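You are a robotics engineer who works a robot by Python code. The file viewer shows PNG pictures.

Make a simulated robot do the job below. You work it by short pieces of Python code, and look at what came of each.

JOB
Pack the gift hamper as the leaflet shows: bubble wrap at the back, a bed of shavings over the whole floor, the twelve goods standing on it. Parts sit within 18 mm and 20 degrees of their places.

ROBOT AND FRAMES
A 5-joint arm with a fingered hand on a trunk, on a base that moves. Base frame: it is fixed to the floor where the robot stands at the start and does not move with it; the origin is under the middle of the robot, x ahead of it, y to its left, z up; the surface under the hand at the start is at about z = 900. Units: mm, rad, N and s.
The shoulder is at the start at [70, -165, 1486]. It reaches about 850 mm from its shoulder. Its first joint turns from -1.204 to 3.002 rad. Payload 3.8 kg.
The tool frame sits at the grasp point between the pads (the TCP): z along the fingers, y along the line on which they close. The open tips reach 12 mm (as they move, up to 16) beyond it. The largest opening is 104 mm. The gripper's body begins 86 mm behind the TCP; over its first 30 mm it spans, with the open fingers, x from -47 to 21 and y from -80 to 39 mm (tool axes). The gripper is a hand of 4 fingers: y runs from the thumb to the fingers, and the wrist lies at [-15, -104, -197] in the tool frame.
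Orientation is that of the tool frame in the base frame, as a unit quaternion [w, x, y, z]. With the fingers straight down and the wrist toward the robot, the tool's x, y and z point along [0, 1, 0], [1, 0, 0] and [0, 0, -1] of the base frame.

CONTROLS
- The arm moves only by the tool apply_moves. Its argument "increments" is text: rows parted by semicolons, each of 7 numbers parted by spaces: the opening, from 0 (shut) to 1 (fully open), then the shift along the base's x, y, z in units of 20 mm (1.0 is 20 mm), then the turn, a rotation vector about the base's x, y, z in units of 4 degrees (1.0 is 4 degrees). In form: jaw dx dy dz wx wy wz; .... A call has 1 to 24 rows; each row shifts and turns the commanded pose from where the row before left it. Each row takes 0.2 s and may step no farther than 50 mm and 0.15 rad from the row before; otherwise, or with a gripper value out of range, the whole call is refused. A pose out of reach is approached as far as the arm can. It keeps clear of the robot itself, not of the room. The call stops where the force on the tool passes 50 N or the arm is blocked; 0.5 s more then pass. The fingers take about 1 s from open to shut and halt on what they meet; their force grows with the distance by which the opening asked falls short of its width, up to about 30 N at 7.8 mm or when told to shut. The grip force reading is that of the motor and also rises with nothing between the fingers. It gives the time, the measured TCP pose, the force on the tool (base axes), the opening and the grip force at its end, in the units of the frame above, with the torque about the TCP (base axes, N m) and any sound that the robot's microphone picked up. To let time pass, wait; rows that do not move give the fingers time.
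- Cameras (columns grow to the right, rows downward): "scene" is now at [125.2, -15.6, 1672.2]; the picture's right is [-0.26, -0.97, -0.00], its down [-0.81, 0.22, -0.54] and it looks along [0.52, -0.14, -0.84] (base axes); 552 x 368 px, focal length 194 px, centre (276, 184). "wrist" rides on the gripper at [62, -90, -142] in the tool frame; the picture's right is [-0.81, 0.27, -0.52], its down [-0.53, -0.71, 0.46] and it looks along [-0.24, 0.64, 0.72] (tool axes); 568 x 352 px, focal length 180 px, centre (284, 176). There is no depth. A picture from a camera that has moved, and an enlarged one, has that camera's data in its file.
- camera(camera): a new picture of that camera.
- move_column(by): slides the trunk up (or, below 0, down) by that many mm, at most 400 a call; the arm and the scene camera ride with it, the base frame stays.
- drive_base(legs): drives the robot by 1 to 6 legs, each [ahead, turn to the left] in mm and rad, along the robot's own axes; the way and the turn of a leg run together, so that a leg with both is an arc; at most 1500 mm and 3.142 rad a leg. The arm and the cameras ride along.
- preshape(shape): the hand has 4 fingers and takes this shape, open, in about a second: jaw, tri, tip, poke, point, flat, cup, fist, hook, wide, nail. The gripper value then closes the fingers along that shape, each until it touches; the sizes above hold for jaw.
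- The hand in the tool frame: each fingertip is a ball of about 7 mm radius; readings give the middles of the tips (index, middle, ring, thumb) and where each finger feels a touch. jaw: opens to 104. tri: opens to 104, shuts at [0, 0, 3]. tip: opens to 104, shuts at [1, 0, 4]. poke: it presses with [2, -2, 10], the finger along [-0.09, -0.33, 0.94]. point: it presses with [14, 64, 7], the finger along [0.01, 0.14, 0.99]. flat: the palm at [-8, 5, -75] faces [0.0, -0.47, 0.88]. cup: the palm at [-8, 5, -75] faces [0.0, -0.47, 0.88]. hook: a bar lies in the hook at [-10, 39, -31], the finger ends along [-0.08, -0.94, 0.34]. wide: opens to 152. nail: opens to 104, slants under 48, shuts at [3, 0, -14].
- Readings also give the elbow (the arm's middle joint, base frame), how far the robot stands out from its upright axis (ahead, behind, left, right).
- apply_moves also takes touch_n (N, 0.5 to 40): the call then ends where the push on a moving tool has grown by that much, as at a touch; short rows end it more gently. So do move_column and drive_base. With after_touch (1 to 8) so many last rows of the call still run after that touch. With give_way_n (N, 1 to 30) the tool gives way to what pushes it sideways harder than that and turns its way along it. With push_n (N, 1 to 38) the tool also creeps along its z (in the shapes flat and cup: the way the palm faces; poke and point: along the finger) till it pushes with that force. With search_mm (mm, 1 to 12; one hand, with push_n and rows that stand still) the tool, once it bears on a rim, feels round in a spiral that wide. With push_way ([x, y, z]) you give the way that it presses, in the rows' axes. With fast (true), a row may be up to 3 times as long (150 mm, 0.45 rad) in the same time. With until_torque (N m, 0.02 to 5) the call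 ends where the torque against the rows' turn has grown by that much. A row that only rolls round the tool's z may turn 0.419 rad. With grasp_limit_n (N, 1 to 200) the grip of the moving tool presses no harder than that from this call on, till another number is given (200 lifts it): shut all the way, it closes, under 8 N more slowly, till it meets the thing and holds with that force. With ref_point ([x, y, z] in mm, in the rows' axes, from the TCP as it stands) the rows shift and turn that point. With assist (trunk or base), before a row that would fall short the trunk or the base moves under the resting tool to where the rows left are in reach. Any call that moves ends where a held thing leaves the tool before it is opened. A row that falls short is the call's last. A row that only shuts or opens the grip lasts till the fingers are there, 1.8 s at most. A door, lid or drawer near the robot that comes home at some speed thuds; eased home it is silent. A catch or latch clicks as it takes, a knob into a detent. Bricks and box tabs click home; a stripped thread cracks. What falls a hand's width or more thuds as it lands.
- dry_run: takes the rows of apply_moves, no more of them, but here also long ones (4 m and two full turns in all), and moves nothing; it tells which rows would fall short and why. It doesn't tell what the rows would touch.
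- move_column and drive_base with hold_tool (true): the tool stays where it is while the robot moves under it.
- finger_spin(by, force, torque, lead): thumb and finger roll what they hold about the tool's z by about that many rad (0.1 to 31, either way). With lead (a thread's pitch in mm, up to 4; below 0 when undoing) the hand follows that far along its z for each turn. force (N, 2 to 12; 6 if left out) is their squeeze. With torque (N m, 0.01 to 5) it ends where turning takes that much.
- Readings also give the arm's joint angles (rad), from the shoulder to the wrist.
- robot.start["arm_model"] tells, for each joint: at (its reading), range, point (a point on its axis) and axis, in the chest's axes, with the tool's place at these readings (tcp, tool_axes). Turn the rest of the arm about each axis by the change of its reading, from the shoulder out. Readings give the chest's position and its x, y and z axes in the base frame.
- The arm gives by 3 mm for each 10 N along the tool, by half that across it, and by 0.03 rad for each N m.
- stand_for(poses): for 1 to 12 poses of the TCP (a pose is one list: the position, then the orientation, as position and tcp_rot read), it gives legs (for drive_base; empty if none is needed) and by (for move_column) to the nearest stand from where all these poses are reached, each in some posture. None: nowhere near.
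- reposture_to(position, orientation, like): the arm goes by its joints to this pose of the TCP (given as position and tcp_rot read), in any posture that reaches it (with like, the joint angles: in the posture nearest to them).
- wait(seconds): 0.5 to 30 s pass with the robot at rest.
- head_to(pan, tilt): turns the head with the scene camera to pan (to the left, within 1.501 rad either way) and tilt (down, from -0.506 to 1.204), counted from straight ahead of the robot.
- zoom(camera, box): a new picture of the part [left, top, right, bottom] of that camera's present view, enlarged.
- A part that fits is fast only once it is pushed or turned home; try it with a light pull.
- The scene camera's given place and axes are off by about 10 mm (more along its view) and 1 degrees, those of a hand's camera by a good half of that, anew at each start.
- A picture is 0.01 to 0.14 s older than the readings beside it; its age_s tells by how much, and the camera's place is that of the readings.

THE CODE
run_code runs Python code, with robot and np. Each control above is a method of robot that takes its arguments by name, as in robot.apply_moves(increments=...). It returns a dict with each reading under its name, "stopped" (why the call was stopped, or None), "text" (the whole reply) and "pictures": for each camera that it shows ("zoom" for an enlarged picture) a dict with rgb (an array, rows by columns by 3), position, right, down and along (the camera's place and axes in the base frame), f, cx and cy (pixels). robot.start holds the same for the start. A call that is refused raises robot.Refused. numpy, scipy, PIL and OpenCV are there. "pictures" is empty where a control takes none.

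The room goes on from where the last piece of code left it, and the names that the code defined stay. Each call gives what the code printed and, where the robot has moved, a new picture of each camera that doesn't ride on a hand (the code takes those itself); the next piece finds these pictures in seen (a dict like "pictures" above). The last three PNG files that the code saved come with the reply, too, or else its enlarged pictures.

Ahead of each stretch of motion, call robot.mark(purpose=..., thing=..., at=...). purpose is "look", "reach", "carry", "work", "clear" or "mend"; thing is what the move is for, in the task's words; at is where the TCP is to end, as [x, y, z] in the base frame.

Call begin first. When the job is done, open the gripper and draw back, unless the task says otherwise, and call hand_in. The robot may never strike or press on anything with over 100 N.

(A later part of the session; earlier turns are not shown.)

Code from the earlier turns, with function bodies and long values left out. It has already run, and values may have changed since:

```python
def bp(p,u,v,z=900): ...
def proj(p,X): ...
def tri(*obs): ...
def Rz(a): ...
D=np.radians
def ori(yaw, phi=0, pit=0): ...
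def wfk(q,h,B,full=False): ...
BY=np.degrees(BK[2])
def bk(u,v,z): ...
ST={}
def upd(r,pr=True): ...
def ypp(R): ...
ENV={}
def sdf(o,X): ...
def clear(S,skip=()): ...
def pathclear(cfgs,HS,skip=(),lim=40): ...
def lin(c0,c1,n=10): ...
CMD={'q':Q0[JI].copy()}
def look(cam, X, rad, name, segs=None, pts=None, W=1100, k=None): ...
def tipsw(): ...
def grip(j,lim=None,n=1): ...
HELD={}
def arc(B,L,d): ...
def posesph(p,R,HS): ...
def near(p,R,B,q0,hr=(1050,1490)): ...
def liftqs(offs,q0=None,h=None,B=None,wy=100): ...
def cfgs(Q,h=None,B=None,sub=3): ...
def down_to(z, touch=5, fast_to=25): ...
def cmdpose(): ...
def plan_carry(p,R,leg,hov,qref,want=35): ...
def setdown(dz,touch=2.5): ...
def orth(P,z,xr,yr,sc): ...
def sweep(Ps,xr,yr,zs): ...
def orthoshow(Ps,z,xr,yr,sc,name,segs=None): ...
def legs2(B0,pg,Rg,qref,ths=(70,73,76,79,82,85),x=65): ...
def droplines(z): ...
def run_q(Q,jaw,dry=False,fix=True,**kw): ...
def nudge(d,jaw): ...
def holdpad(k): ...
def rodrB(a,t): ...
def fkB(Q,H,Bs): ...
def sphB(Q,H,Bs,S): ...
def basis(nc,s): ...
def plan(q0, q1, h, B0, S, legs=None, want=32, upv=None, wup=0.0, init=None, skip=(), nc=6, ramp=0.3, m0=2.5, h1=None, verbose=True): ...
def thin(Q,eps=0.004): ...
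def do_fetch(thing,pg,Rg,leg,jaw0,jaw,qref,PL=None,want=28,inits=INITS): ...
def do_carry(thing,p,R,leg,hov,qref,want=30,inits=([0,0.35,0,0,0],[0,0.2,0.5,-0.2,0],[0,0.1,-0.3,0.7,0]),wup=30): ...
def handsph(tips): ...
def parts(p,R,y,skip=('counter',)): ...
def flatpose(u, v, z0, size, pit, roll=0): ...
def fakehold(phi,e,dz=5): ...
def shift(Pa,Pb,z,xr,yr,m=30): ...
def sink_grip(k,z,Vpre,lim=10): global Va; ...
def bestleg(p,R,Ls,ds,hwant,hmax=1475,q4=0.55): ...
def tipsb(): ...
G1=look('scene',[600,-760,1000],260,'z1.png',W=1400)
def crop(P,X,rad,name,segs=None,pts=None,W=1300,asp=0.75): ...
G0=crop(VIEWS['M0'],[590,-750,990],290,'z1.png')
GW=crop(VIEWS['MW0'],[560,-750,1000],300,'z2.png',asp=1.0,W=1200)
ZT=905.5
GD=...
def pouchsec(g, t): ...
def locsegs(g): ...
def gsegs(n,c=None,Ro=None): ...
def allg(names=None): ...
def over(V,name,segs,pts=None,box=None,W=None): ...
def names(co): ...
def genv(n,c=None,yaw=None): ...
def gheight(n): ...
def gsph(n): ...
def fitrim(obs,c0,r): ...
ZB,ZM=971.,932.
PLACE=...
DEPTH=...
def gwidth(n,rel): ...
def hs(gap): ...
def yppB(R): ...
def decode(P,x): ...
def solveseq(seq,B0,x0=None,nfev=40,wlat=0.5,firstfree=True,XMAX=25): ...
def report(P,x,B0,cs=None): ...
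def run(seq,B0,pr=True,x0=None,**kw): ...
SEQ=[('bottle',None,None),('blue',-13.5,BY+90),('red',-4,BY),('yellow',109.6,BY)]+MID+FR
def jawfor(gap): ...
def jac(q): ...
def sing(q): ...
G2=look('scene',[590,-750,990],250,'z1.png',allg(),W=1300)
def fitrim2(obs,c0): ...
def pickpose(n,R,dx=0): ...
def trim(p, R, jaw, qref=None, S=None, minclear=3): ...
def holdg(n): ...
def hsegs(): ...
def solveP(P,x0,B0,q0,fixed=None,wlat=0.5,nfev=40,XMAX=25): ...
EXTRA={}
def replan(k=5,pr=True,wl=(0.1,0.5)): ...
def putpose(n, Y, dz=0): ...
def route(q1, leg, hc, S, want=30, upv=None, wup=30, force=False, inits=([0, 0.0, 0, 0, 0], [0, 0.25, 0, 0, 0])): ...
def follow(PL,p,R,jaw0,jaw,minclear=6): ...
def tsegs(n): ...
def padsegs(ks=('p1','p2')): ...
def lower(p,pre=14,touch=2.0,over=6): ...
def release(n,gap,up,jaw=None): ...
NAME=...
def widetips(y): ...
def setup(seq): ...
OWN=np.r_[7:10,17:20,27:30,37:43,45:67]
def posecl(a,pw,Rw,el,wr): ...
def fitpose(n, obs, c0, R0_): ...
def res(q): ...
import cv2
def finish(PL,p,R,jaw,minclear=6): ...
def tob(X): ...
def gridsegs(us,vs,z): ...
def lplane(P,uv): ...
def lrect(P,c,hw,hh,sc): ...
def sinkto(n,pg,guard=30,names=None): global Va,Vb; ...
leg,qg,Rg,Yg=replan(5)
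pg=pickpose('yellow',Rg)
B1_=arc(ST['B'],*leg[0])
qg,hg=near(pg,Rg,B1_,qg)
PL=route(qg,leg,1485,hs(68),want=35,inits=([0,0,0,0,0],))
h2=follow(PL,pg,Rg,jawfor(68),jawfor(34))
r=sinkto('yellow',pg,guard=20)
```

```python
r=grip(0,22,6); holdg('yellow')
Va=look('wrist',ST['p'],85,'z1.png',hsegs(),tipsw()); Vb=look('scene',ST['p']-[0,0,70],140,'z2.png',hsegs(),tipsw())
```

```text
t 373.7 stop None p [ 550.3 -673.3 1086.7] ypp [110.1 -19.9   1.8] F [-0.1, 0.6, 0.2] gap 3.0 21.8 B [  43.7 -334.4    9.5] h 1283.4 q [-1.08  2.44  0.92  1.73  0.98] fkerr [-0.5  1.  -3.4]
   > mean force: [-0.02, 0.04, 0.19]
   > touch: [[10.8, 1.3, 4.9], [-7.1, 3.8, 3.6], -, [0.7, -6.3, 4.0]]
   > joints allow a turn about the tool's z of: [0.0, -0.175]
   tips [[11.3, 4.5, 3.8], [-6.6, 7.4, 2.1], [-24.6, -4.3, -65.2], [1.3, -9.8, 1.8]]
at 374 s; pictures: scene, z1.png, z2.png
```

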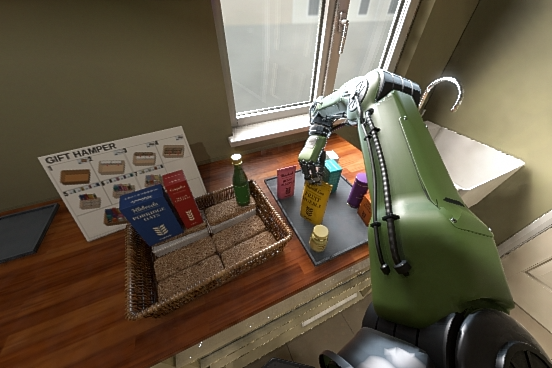

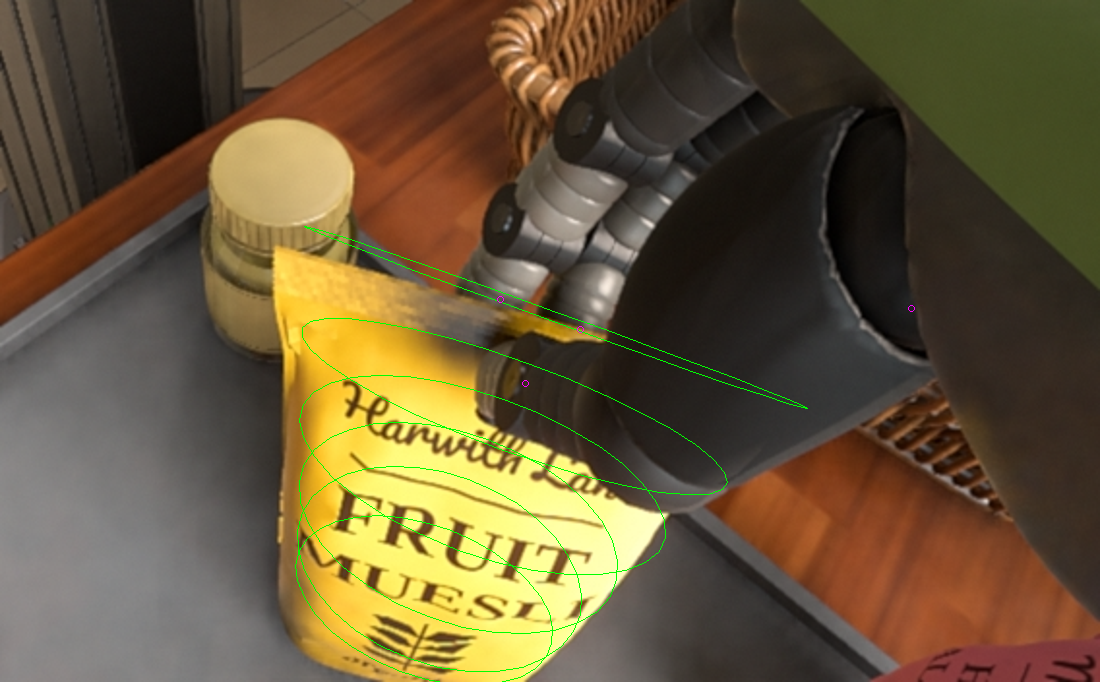

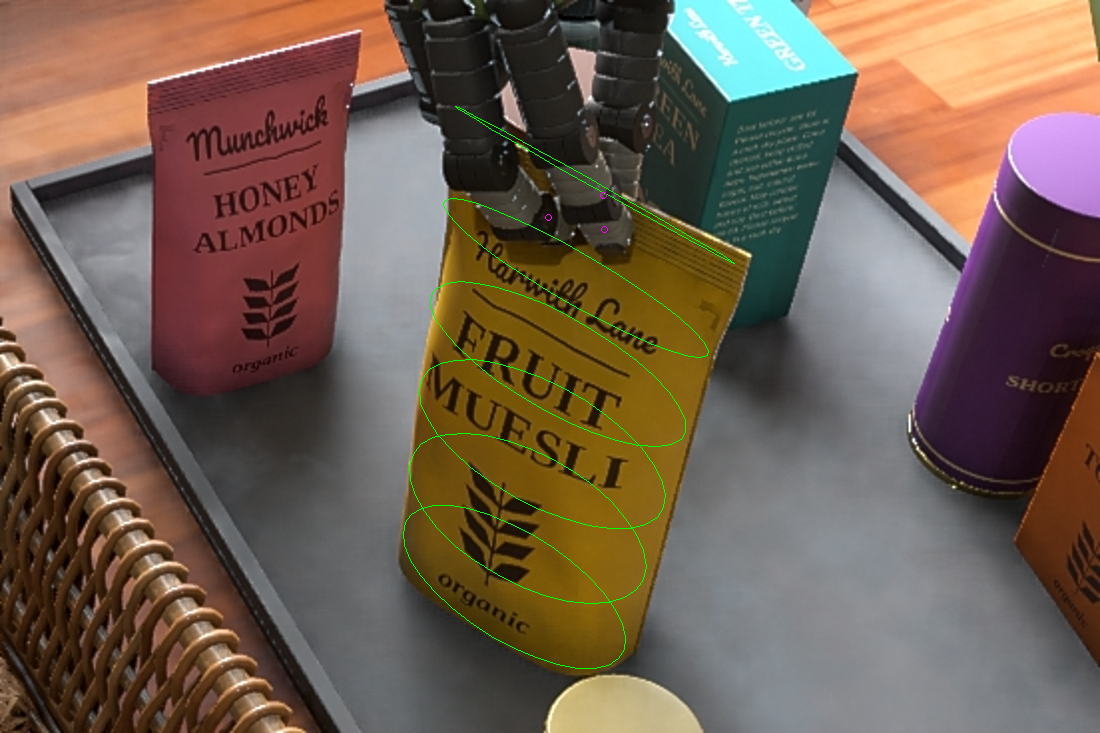

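```python
robot.mark(purpose='carry',thing=NAME['yellow'],at=bk(80,-57,1155).round().tolist())
r=upd(robot.move_column(by=18.)); print(r['fingertips'])
Va=look('wrist',ST['p'],85,'z1.png',hsegs(),tipsw()); Vb=look('scene',ST['p']-[0,0,70],140,'z2.png',hsegs(),tipsw())
```

```text
t 374.7 stop None p [ 551.5 -675.1 1106. ] ypp [110.2 -19.9   1.9] F [-0.2, 0.0, -3.1] gap 2.8 21.9 B [  43.5 -335.2    9.5] h 1297.9 q [-1.08  2.44  0.92  1.74  0.98] fkerr [ 1.  -0.2 -0. ]
   > touch: [[10.6, -1.5, 4.0], [-12.5, 3.1, 5.9], -, [1.7, -4.2, 4.1]]
[[10.8, 4.0, 3.0], [-11.2, 6.8, 3.2], [-24.7, -4.5, -65.3], [0.9, -9.3, 1.8]]
at 375 s; pictures: scene, z1.png, z2.png
```

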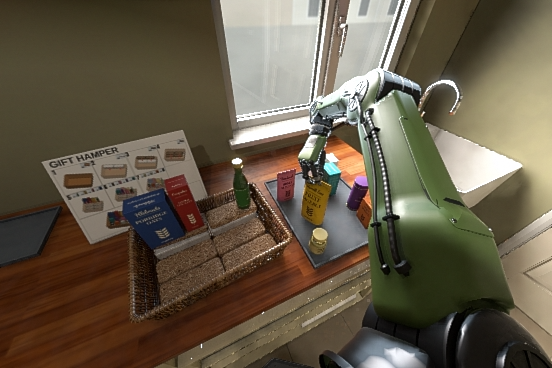

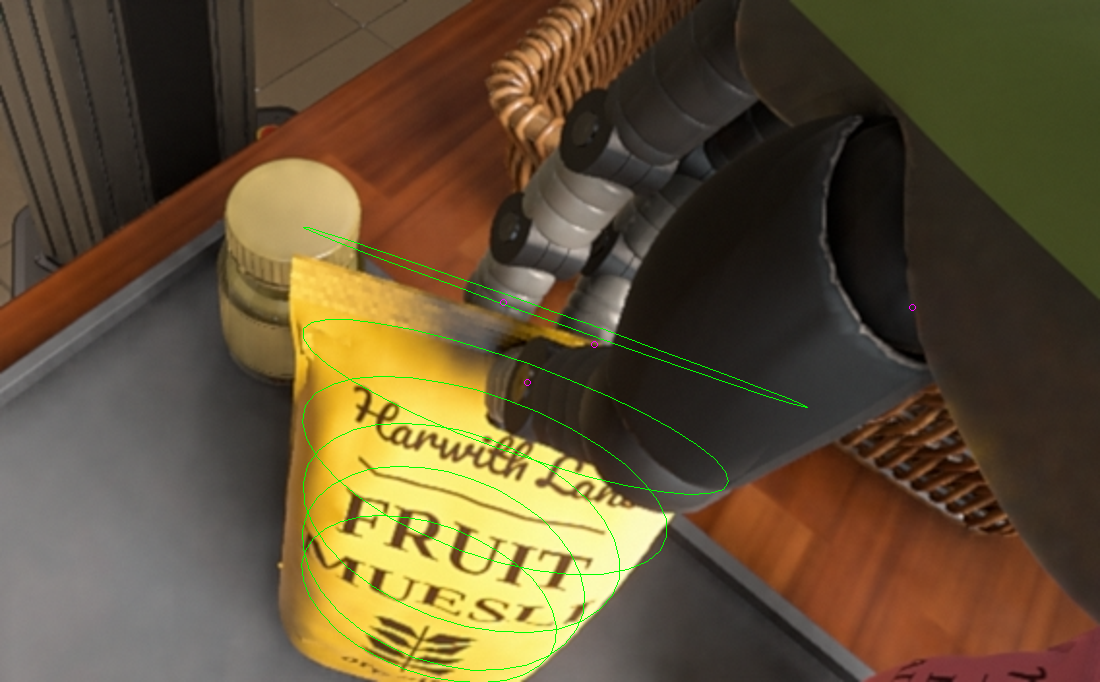

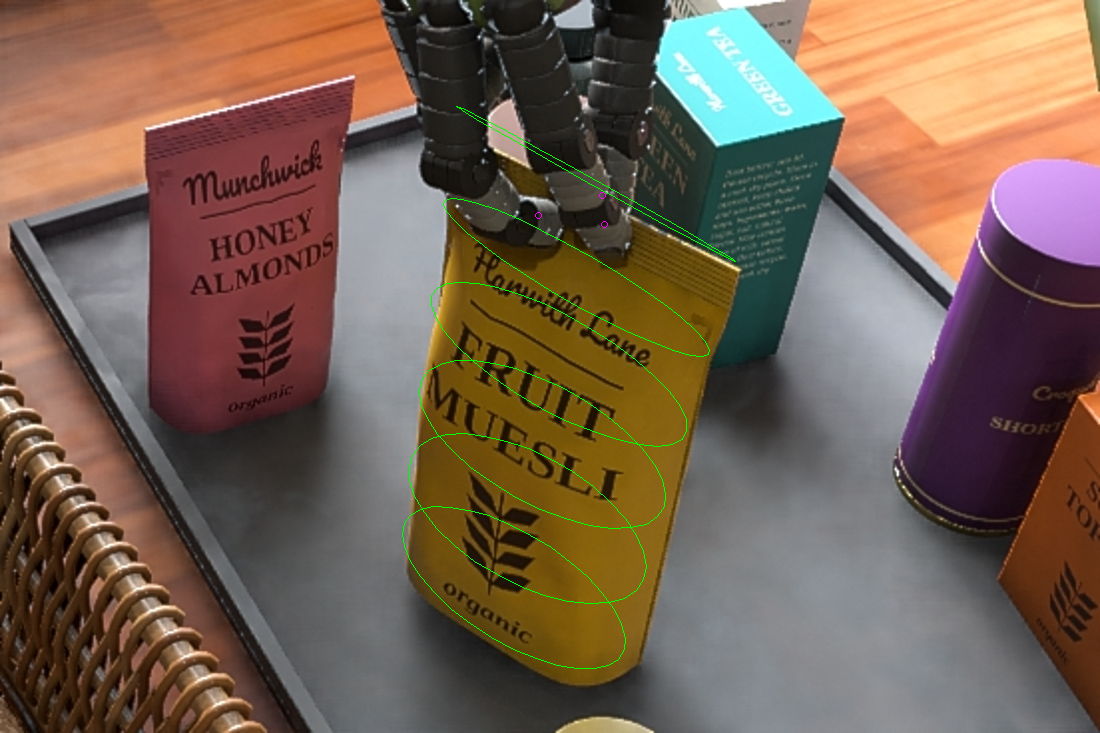

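```python
def creep(sec=1.5,rad=85):
    A0=look('wrist',ST['p'],rad,'z3.png'); r=upd(robot.wait(seconds=sec)); print(r['fingertips']); A1=look('wrist',ST['p'],rad,'z1.png',None,tipsw()); return A0,A1
A0,A1_=creep(2.0)
g0=cv2.cvtColor(A0['rgb'],cv2.COLOR_RGB2GRAY); g1=cv2.cvtColor(A1_['rgb'],cv2.COLOR_RGB2GRAY)
for nm,(x0,y0,x1,y1) in {'corner':(280,245,350,340),'logo':(350,380,470,450),'low':(360,600,480,660),'thumb':(480,330,600,440)}.items():
    t=g0[y0:y1,x0:x1]; m=cv2.matchTemplate(g1[y0-20:y1+20,x0-20:x1+20],t,cv2.TM_CCOEFF_NORMED); print(nm,np.array(cv2.minMaxLoc(m)[3])-20,m.max().round(2))
Vb=look('scene',ST['p']-[0,0,20],70,'z2.png',None,tipsw())
```

```text
t 376.7 stop None p [ 550.9 -673.2 1106.4] ypp [110.1 -19.8   1.9] F [0.5, -0.5, -0.5] gap 0.0 22.0 B [  44.  -334.9    9.5] h 1298.0 q [-1.08  2.44  0.92  1.74  0.98] fkerr [0.4 1.1 0.5]
   > mean force: [0.05, -0.21, -0.07]
[[7.0, 8.8, 5.8], [-9.9, -6.2, -2.3], [-24.6, -5.2, -65.3], [1.0, 3.6, 0.6]]
corner [-20  20] 0.35
logo [20 14] 0.12
low [-9 17] 0.23
thumb [-20 -20] 0.38
at 377 s; pictures: scene, z3.png, z1.png, z2.png
```

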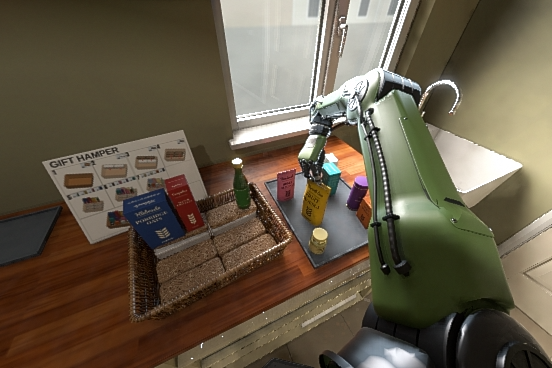

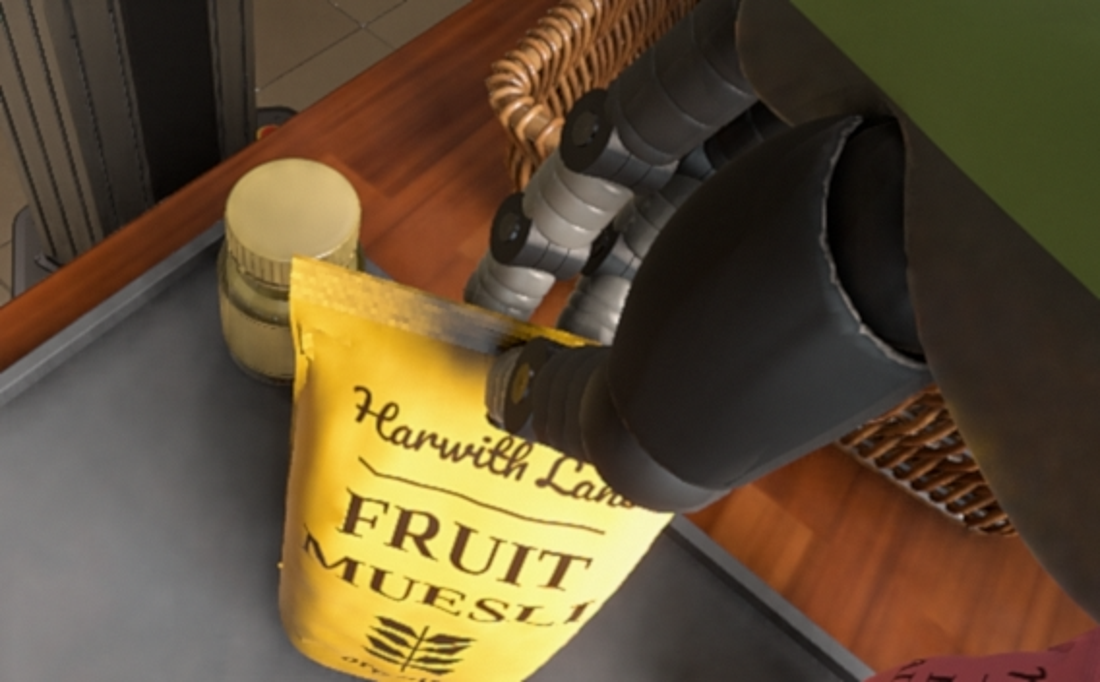

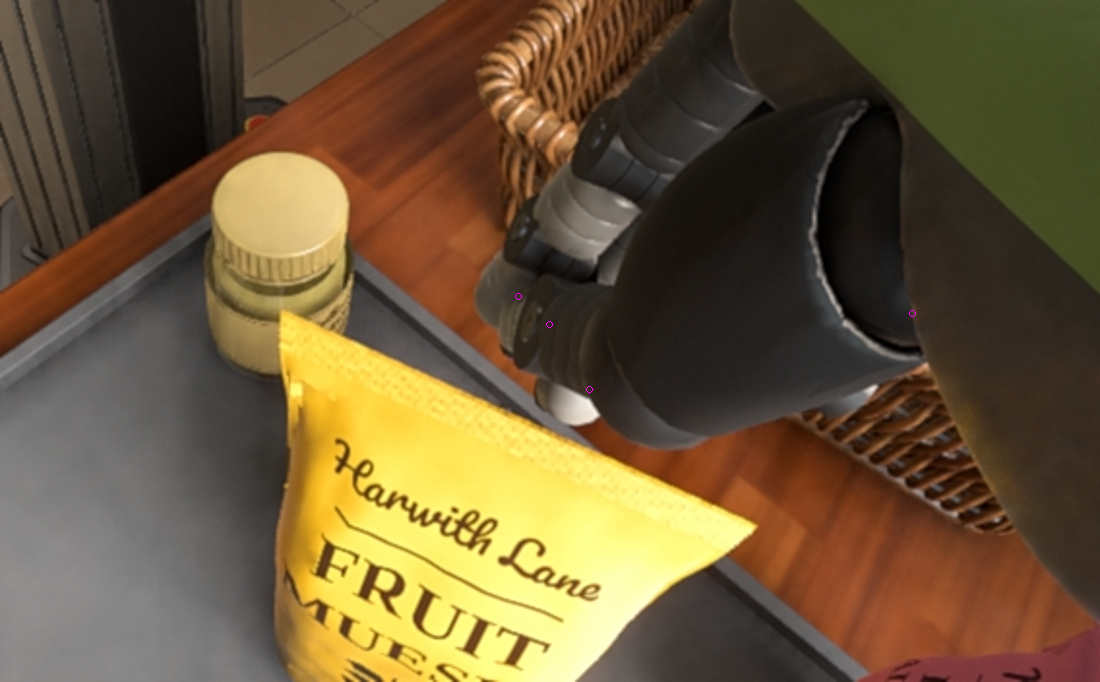

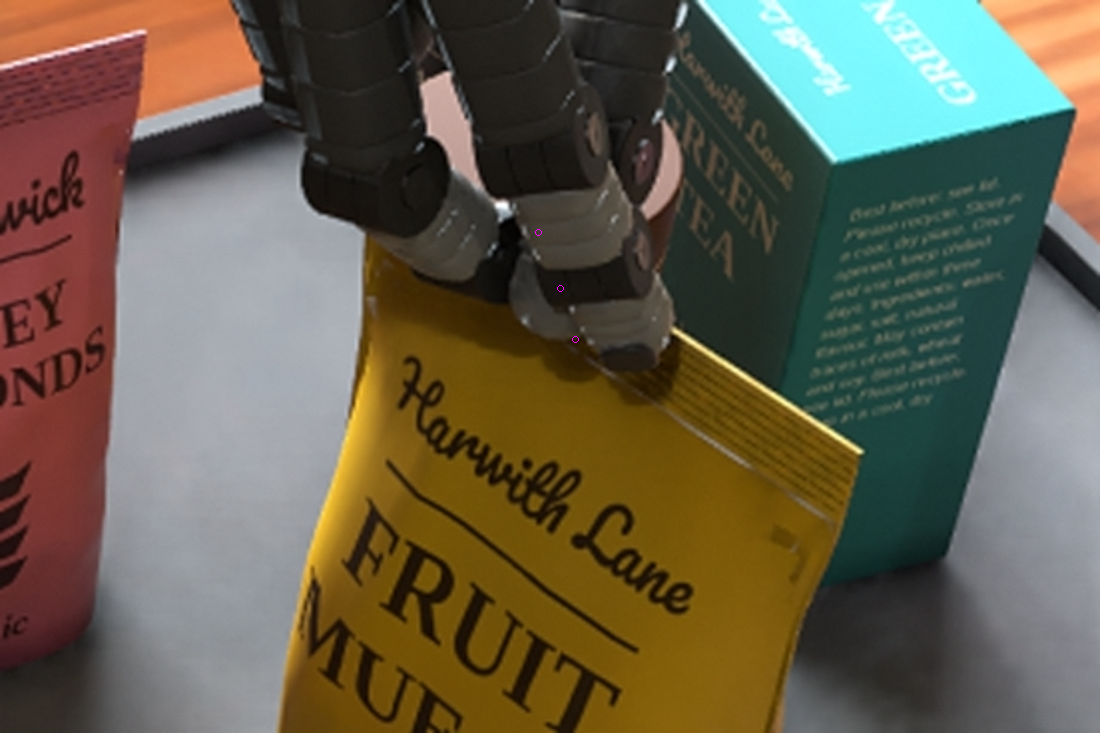

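```python
HELD.clear(); ENV['yellow']=genv('yellow')
Va=look('wrist',[549,-674,1050],120,'z1.png',None,None,W=1200)
Vb=look('scene',[549,-674,1010],140,'z2.png',None,None,W=1200)
Vp=look('wrist',[697,-641,990],110,'z3.png',None,None,W=1000)
```

```text
at 377 s; pictures: z1.png, z2.png, z3.png
```

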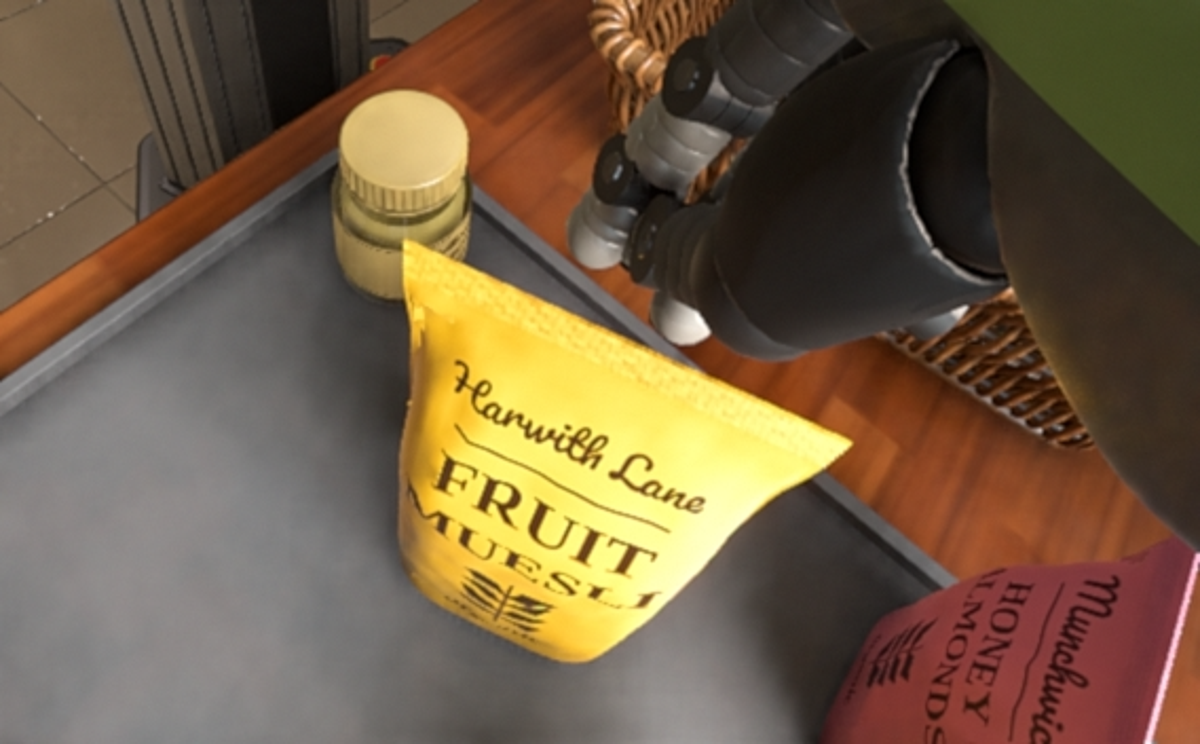

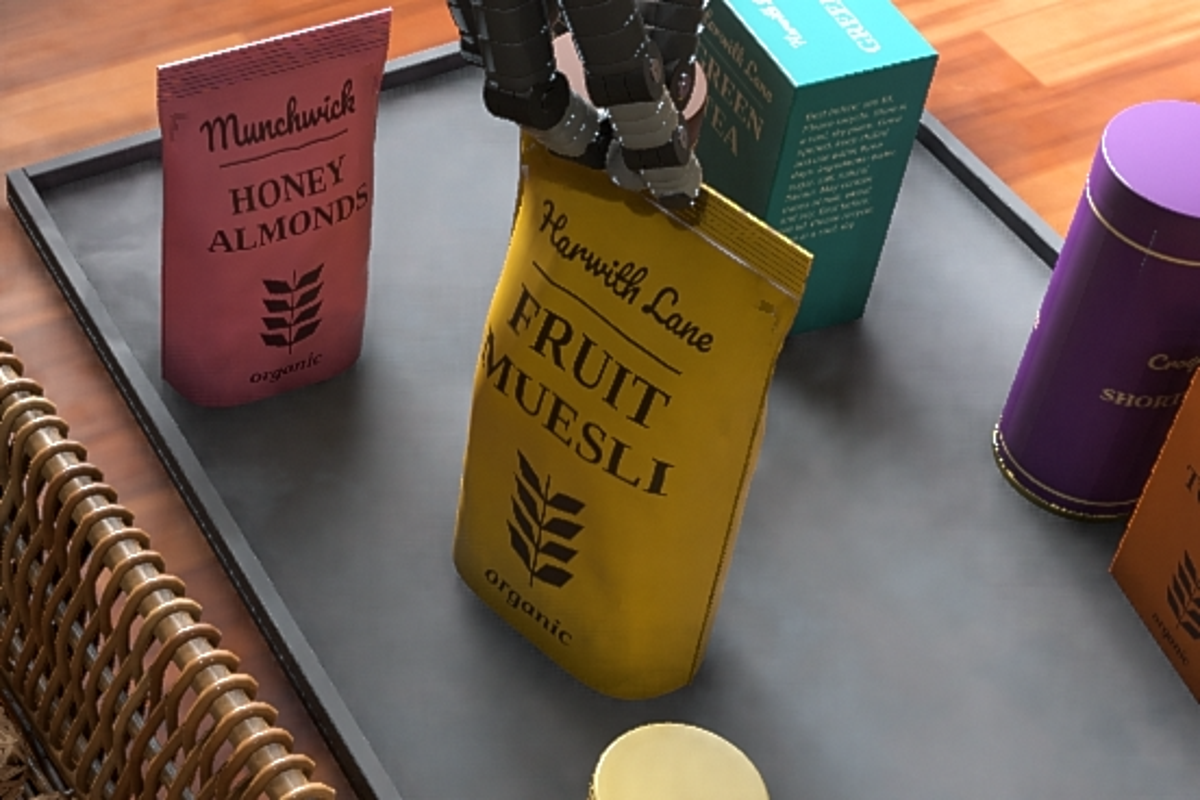

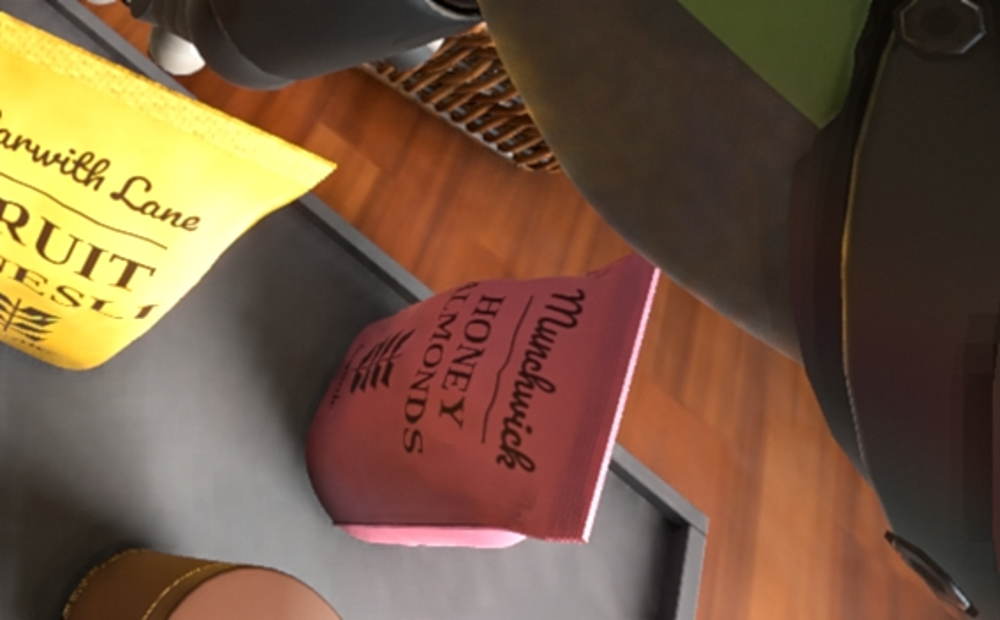

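```python
def samp(P,X):
    U=proj(P,X.reshape(-1,3)).reshape(*X.shape[:2],2).astype(np.float32); g=cv2.cvtColor(P['rgb'],cv2.COLOR_RGB2GRAY).astype(np.float32)
    a=cv2.remap(g,U[...,0]-0.5,U[...,1]-0.5,cv2.INTER_LINEAR); a=cv2.GaussianBlur(a,(0,0),1.2)-cv2.GaussianBlur(a,(0,0),9); return (a-a.mean())/(a.std()+1e-6)
def profile(c,yaw,Ht,pairs,zs,hw=14):
    Ro=Rz(D(yaw)); out=[]
    for z0 in zs:
        row=[]
        for Pa,Pb in pairs:
            best=(-1,0,0)
            for sl in (0,0.15,0.3):
                for a in np.arange(0,38,0.5):
                    y,z=np.meshgrid(np.arange(-hw,hw,0.4),np.arange(-8,8,0.4)); X=np.stack([-(a-sl*z),y,z+z0],-1)@Ro.T+np.r_[c,ZT]
                    s=(samp(Pa,X)*samp(Pb,X)).mean()
                    if s>best[0]: best=(s,a,sl)
            row.append((round(float(best[0]),2),float(best[1]),best[2]))
        print('depth',round(Ht-z0),row)
profile([549.4,-674.2],-69.9,190.5,[(G0,GW),(G1,G2),(G0,G2)],[160,150,140,130,120,110,100,85,70,55,40,20])
Xa=tri((Va,(404,239)),(Vb,(814,255))); print(Xa, bp(Va,404,239,1096),bp(Va,852,440,1096))
```

```text
depth 30 [(0.22, 34.5, 0), (0.75, 7.0, 0), (0.66, 6.5, 0)]
depth 40 [(0.19, 22.0, 0.3), (0.61, 10.0, 0.3), (0.53, 9.5, 0.3)]
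depth 50 [(0.35, 17.5, 0.3), (0.8, 15.0, 0.3), (0.87, 16.0, 0.3)]
depth 60 [(0.89, 20.5, 0.3), (0.81, 18.5, 0.3), (0.78, 18.0, 0.15)]
depth 70 [(0.93, 23.5, 0.3), (0.81, 21.5, 0.3), (0.78, 21.0, 0.3)]
depth 80 [(0.97, 26.5, 0.15), (0.77, 25.0, 0.15), (0.71, 25.0, 0.15)]
depth 90 [(0.95, 28.0, 0.15), (0.78, 27.0, 0.15), (0.73, 27.5, 0.3)]
depth 106 [(0.86, 27.5, 0), (0.35, 26.5, 0), (0.54, 26.5, 0.15)]
depth 120 [(0.88, 27.5, 0), (0.7, 27.0, 0), (0.69, 27.0, 0)]
depth 136 [(0.81, 27.0, 0), (0.29, 8.0, 0), (0.74, 26.5, 0)]
depth 150 [(0.87, 27.5, 0.15), (0.42, 7.5, 0), (0.7, 26.5, 0.15)]
depth 170 [(0.81, 28.0, 0), (0.55, 24.5, 0.15), (0.5, 26.5, 0.15)]
(array([ 505.37, -698.67, 1096.96]), [0.5, 0.5]) [ 504.58 -698.64 1096.  ] [ 602.06 -671.43 1096.  ]
at 377 s; pictures: none, as the robot has not moved
```

```python
def pouchsec(g,t):
    a=g['s'][0]/2*np.interp(t,[0,0.05,0.45,0.525,0.58,1],[0.9,1,1,0.99,0.92,0.04]); b=np.interp(t,[0,0.5,1],[g['s'][1]/2,g['s'][1]/2,g['top']/2]); return a,b
GD['yellow'].update(c=[553.3,-685],yaw=-74.4,s=[55.5,90,190.5],top=101); GD['pink'].update(s=[47,74,146],top=81)
for n_ in ('yellow','pink'): ENV[n_]=genv(n_)
for ph in (-25,-20,-16,-12,-8):
    for dep in (50,):
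        DEPTH['yellow']=dep; R_=ori(105.6,ph,0); p_=pickpose('yellow',R_); print(ph,dep,near(p_,R_,ST['B'],CMD['q']))
for ph in (-20,-15,-10,0):
  for dep in (40,50,60,70):
    R_=ori(BY,ph,0); p_=bk(80,-55,ZB+190.5-dep)-3.7*R_[:,2]; S=posesph(p_,R_,handsph(widetips(dep*0.31+8+6)))
    cl=clear(S,('yellow',)); own=min((sdf(o,S[OWN,:3])-S[OWN,3]).min() for o in genv('yellow',bk(80,-55,ZB),BY))
    print(ph,dep,cl['bottle'],cl['red'],round(own,1))
```

```text
-25 50 (array([-1.07,  2.46,  0.77,  1.91,  1.11]), np.float64(1193.1671011099893))
-20 50 (array([-1.08,  2.42,  0.9 ,  1.72,  1.04]), np.float64(1241.7986381934452))
-16 50 (array([-1.07,  2.39,  0.97,  1.6 ,  0.98]), np.float64(1266.804155600184))
-12 50 (array([-1.05,  2.36,  1.04,  1.5 ,  0.93]), np.float64(1286.7251870434782))
-8 50 (array([-1.04,  2.33,  1.1 ,  1.4 ,  0.88]), np.float64(1303.266374305803))
-20 40 (18.2, 55) (49.7, 0) 18.5
-20 50 (12.1, 55) (49.7, 0) 12.2
-20 60 (5.7, 56) (49.9, 0) 4.7
-20 70 (-0.3, 56) (50.2, 0) 0.4
-15 40 (25.8, 55) (49.4, 0) 19.8
-15 50 (19.6, 55) (49.5, 0) 13.7
-15 60 (14.7, 56) (49.7, 0) 7.0
-15 70 (8.8, 56) (50.0, 0) 0.4
-10 40 (33.3, 55) (49.3, 0) 20.7
-10 50 (27.2, 55) (49.3, 0) 14.4
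-10 60 (22.9, 55) (49.5, 0) 10.1
-10 70 (18.0, 56) (49.8, 0) 2.7
0 40 (42.3, 20) (47.6, 7) 21.3
0 50 (41.3, 20) (46.5, 7) 14.8
0 60 (38.3, 55) (44.5, 39) 10.4
0 70 (35.7, 55) (43.6, 39) 6.5
at 377 s; pictures: none, as the robot has not moved
```

```python
DEPTH['yellow']=48; SEQ[3]=('yellow',105.6,BY); PLACE['yellow']=(80,-55.5,ZB)
Yg=D(105.6); Rg=ori(105.6,-18,0); pg=pickpose('yellow',Rg)+2*np.array([-np.sin(Yg),np.cos(Yg),0])
robot.mark(purpose='mend',thing=NAME['yellow'],at=pg.round().tolist())
r=upd(robot.move_column(by=18.))
r=upd(robot.preshape(shape='jaw'))
q2,h2=near(pg,Rg,ST['B'],CMD['q']); print(q2,h2,wfk(q2,ST['h'],ST['B'])[0])
print(pathclear(cfgs([CMD['q'],q2]),handsph(widetips(36)),lim=30),pathclear(lin((q2,ST['h'],ST['B']),(q2,h2,ST['B'])),handsph(widetips(36)),lim=30))
h2=trim(pg,Rg,0.55); print(ST['fingertips'],ST['finger_gap'])
Va=look('wrist',[553,-685,1080],100,'z1.png',gsegs('yellow'),tipsw()); Vb=look('scene',[553,-685,1080],120,'z2.png',gsegs('yellow'),tipsw())
```

```text
t 377.7 stop the held thing left the tool; the commanded pose is now the measured one p [ 550.9 -673.6 1106.2] ypp [110.2 -20.    2. ] F [0.2, -0.3, 0.4] gap 0.0 21.9 B [  44.1 -334.9    9.5] h 1298.0 q [-1.08  2.44  0.92  1.74  0.98] fkerr [-0.2  1.   0.1]
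   > stopped: the held thing left the tool; the commanded pose is now the measured one
t 378.6 stop None p [ 551.  -673.5 1106.3] ypp [110.1 -19.9   1.9] F [0.0, 0.4, 0.5] gap 95.4 0.0 B [  44.1 -334.9    9.5] h 1298.0 q [-1.08  2.44  0.92  1.74  0.98] fkerr [-0.1  1.1  0.2]
[-1.08  2.4   0.95  1.64  1.  ] 1265.0233924619217 [ 552.46 -685.24 1084.68]
{'yellow': (15.0, 'sph30', '0/3')} {'yellow': (6.2, 'sph20', '10/10')}
   trim dq [-0.   -0.04  0.03 -0.1   0.02] h 1265.0
t 380.0 stop None p [ 552.  -687.1 1086.3] ypp [106.  -18.    0.1] F [0.2, 0.8, -0.1] gap 57.5 0.0 B [  44.  -334.6    9.5] h 1298.0 q [-1.09  2.4   0.93  1.66  0.99] fkerr [-0.7  0.9  1.4]
   > joints allow a turn about the tool's z of: [0.0, 0.0]
   off [-0.5 -1.9 34.8]
[[5.8, 36.2, 4.2], [-11.5, 36.8, 3.7], [-27.2, 36.7, -0.3], [-0.8, -36.0, 3.0]] 57.5
at 380 s; pictures: scene, z1.png, z2.png
```

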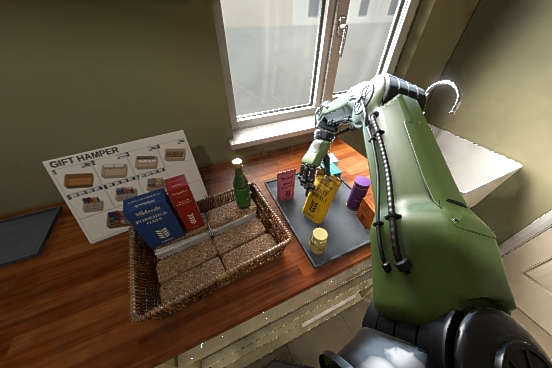

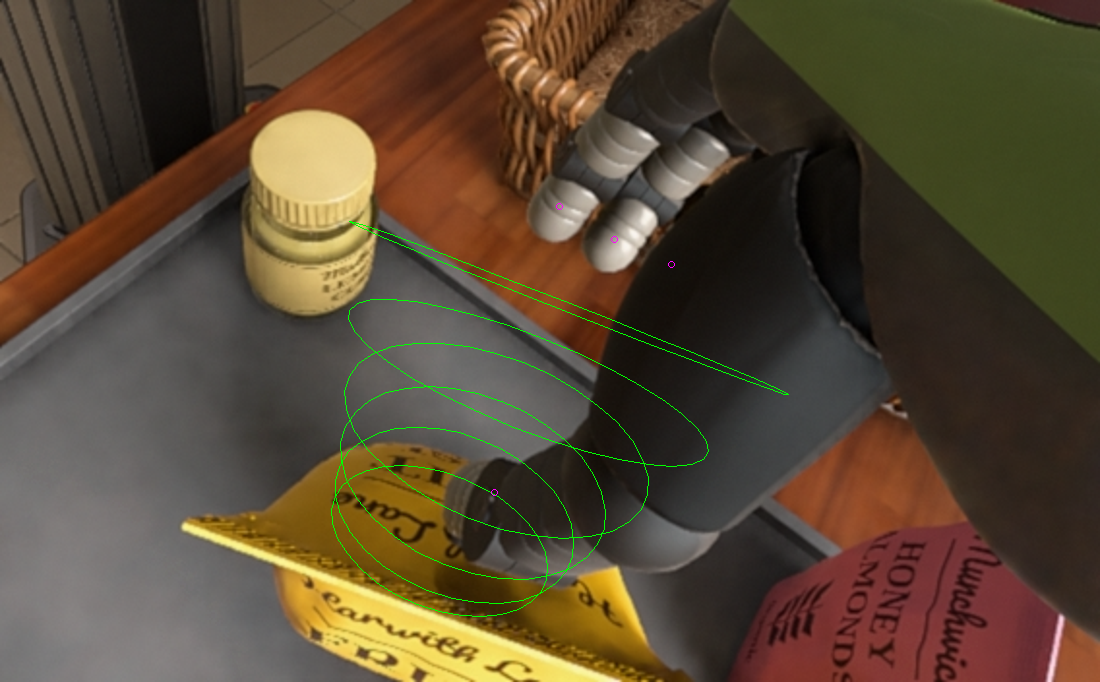

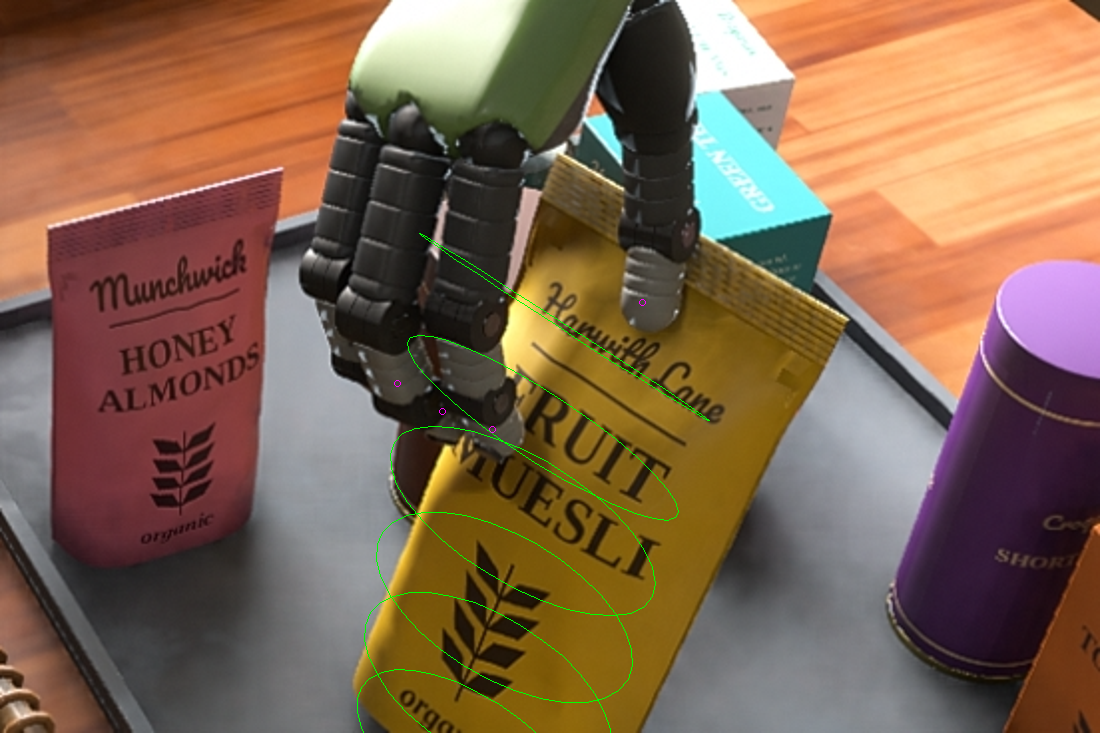

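```python
r=robot.camera(camera='scene'); print(r['text'])
Va=look('wrist',[560,-725,1050],140,'z1.png',None,tipsw(),W=1200); Vb=look('scene',[553,-720,1020],170,'z2.png',None,tipsw(),W=1200)
```

```text
taken
at 380 s; pictures: z1.png, z2.png
```

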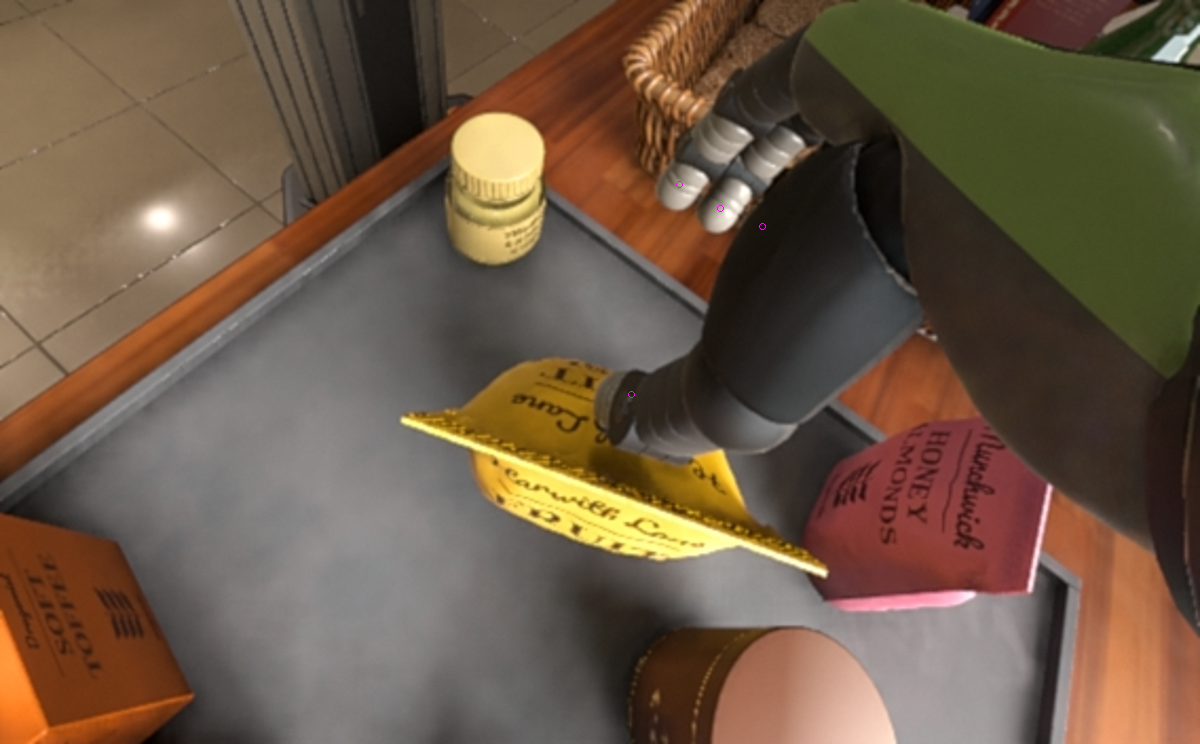

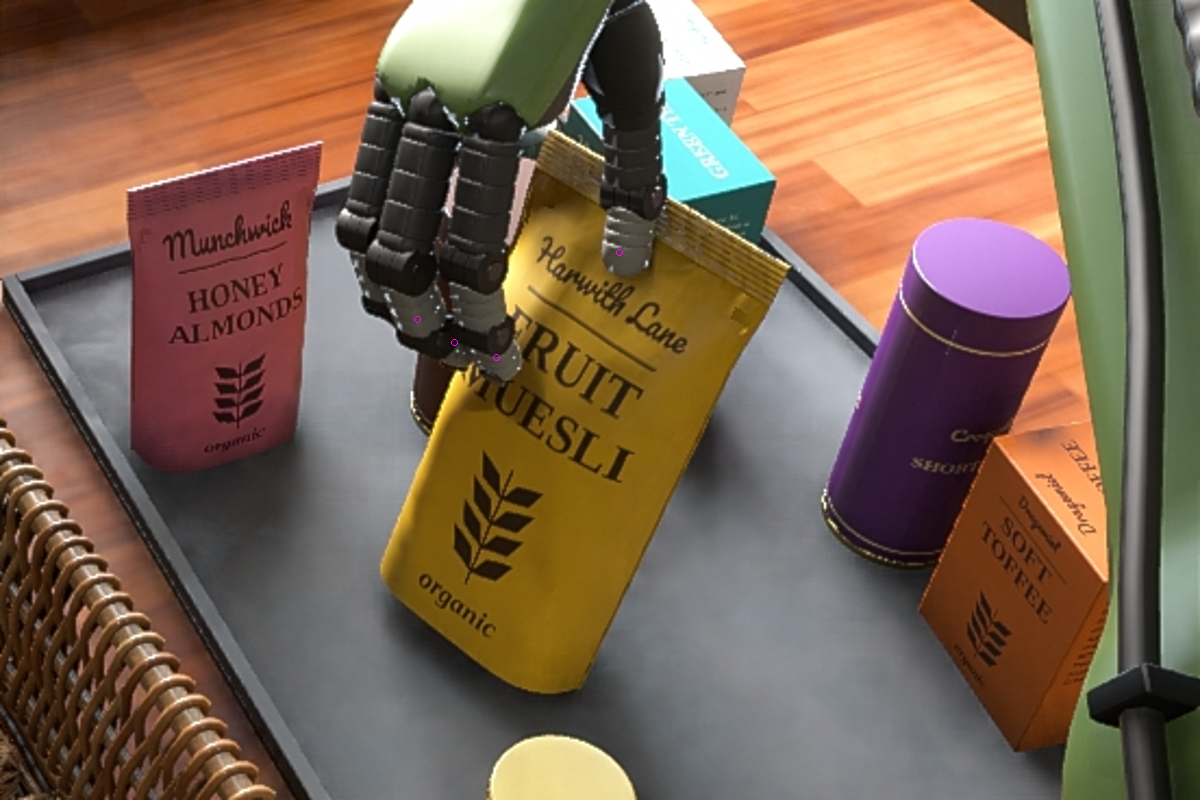

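```python
e1=tri((Va,(402,419)),(Vb,(789,266))); e2=tri((Va,(826,573)),(Vb,(551,131))); print(e1,e2)
m_=(e1[0]+e2[0])/2; print(m_,ST['R'].T@(m_-ST['p']),np.degrees(np.arctan2(*(e2[0]-e1[0])[[1,0]])))
ty=np.array([np.cos(D(106)),np.sin(D(106)),0])
L_=liftqs([ty*s+[0,0,z] for s,z in ((4,0),(12,0),(22,1),(32,2),(41,3),(48,4),(53,5),(57,6),(60,8),(63,16),(63,32),(55,44))])
print(pathclear(cfgs(L_),handsph(ST['fingertips']),lim=60,skip=('yellow',))); print(run_q(L_,0.55,dry=True,fix=False)); print([ypp(wfk(q,ST['h'],ST['B'])[1]) for q in L_[::3]])
```

```text
(array([ 523.27, -760.41, 1093.01]), [0.6, 0.6]) (array([ 619.64, -731.25, 1092.37]), [0.7, 0.7])
[ 571.45 -745.83 1092.69] [ -0.45 -61.81  -6.96] 16.836992637769246
   wp [-1.  4.  0.] 0.0 0.2 -0.1
   wp [-3. 12.  0.] 0.0 0.4 -0.2
   wp [-6. 21.  1.] 0.0 0.7 -0.4
   wp [-9. 31.  2.] 0.1 0.9 -0.5
   wp [-11.  39.   3.] 0.1 1.1 -0.5
   wp [-13.  46.   4.] 0.1 1.1 -0.5
   wp [-15.  51.   5.] 0.1 1.1 -0.5
   wp [-16.  55.   6.] 0.1 1.1 -0.5
   wp [-17.  58.   8.] 0.1 1.2 -0.5
   wp [-17.  61.  16.] 0.1 1.5 -0.6
   wp [-17.  61.  32.] 0.1 2.1 -0.8
   wp [-15.  53.  44.] 0.2 2.7 -1.0
{}
every row is in reach
fingertips at the last pose, as now bent (base frame): [[522.0, -602.0, 1129.0], [537.0, -596.0, 1124.0], [553.0, -592.0, 1122.0], [546.0, -670.0, 1125.0]]
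[array([105.6, -18. ,  -0. ]), array([105.5, -18.2,   0.7]), array([105.4, -18.4,   1.1]), array([105.5, -18.4,   1.1]), array([105.4, -19. ,   2.6])]
at 380 s; pictures: scene
```

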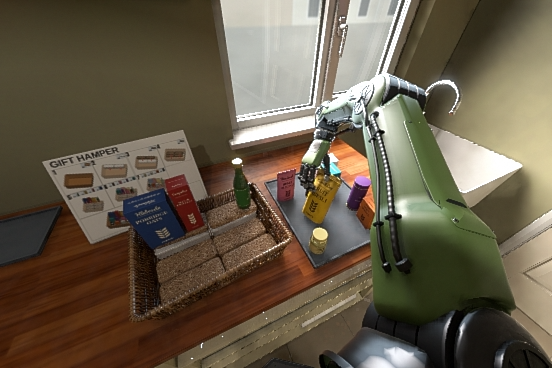

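```python
robot.mark(purpose='mend',thing=NAME['yellow'],at=wfk(L_[-1],ST['h'],ST['B'])[0].round().tolist())
r=run_q(L_[:-1],0.55,fix=False); assert not r['stopped']
Va=look('wrist',[555,-690,1050],140,'z1.png',gsegs('yellow'),tipsw(),W=1200); Vb=look('scene',[553,-690,1020],170,'z2.png',gsegs('yellow'),tipsw(),W=1200)
```

```text
t 382.7 stop None p [ 536.2 -627.  1118.2] ypp [105.5 -18.5   2.2] F [0.0, -0.5, -0.4] gap 56.7 0.1 B [  43.9 -334.7    9.5] h 1298.0 q [-0.9   2.43  1.21  1.54  1.13] fkerr [-0.7  0.8 -0.9]
   > joints allow a turn about the tool's z of: [0.0, 0.0]
at 383 s; pictures: scene, z1.png, z2.png
```

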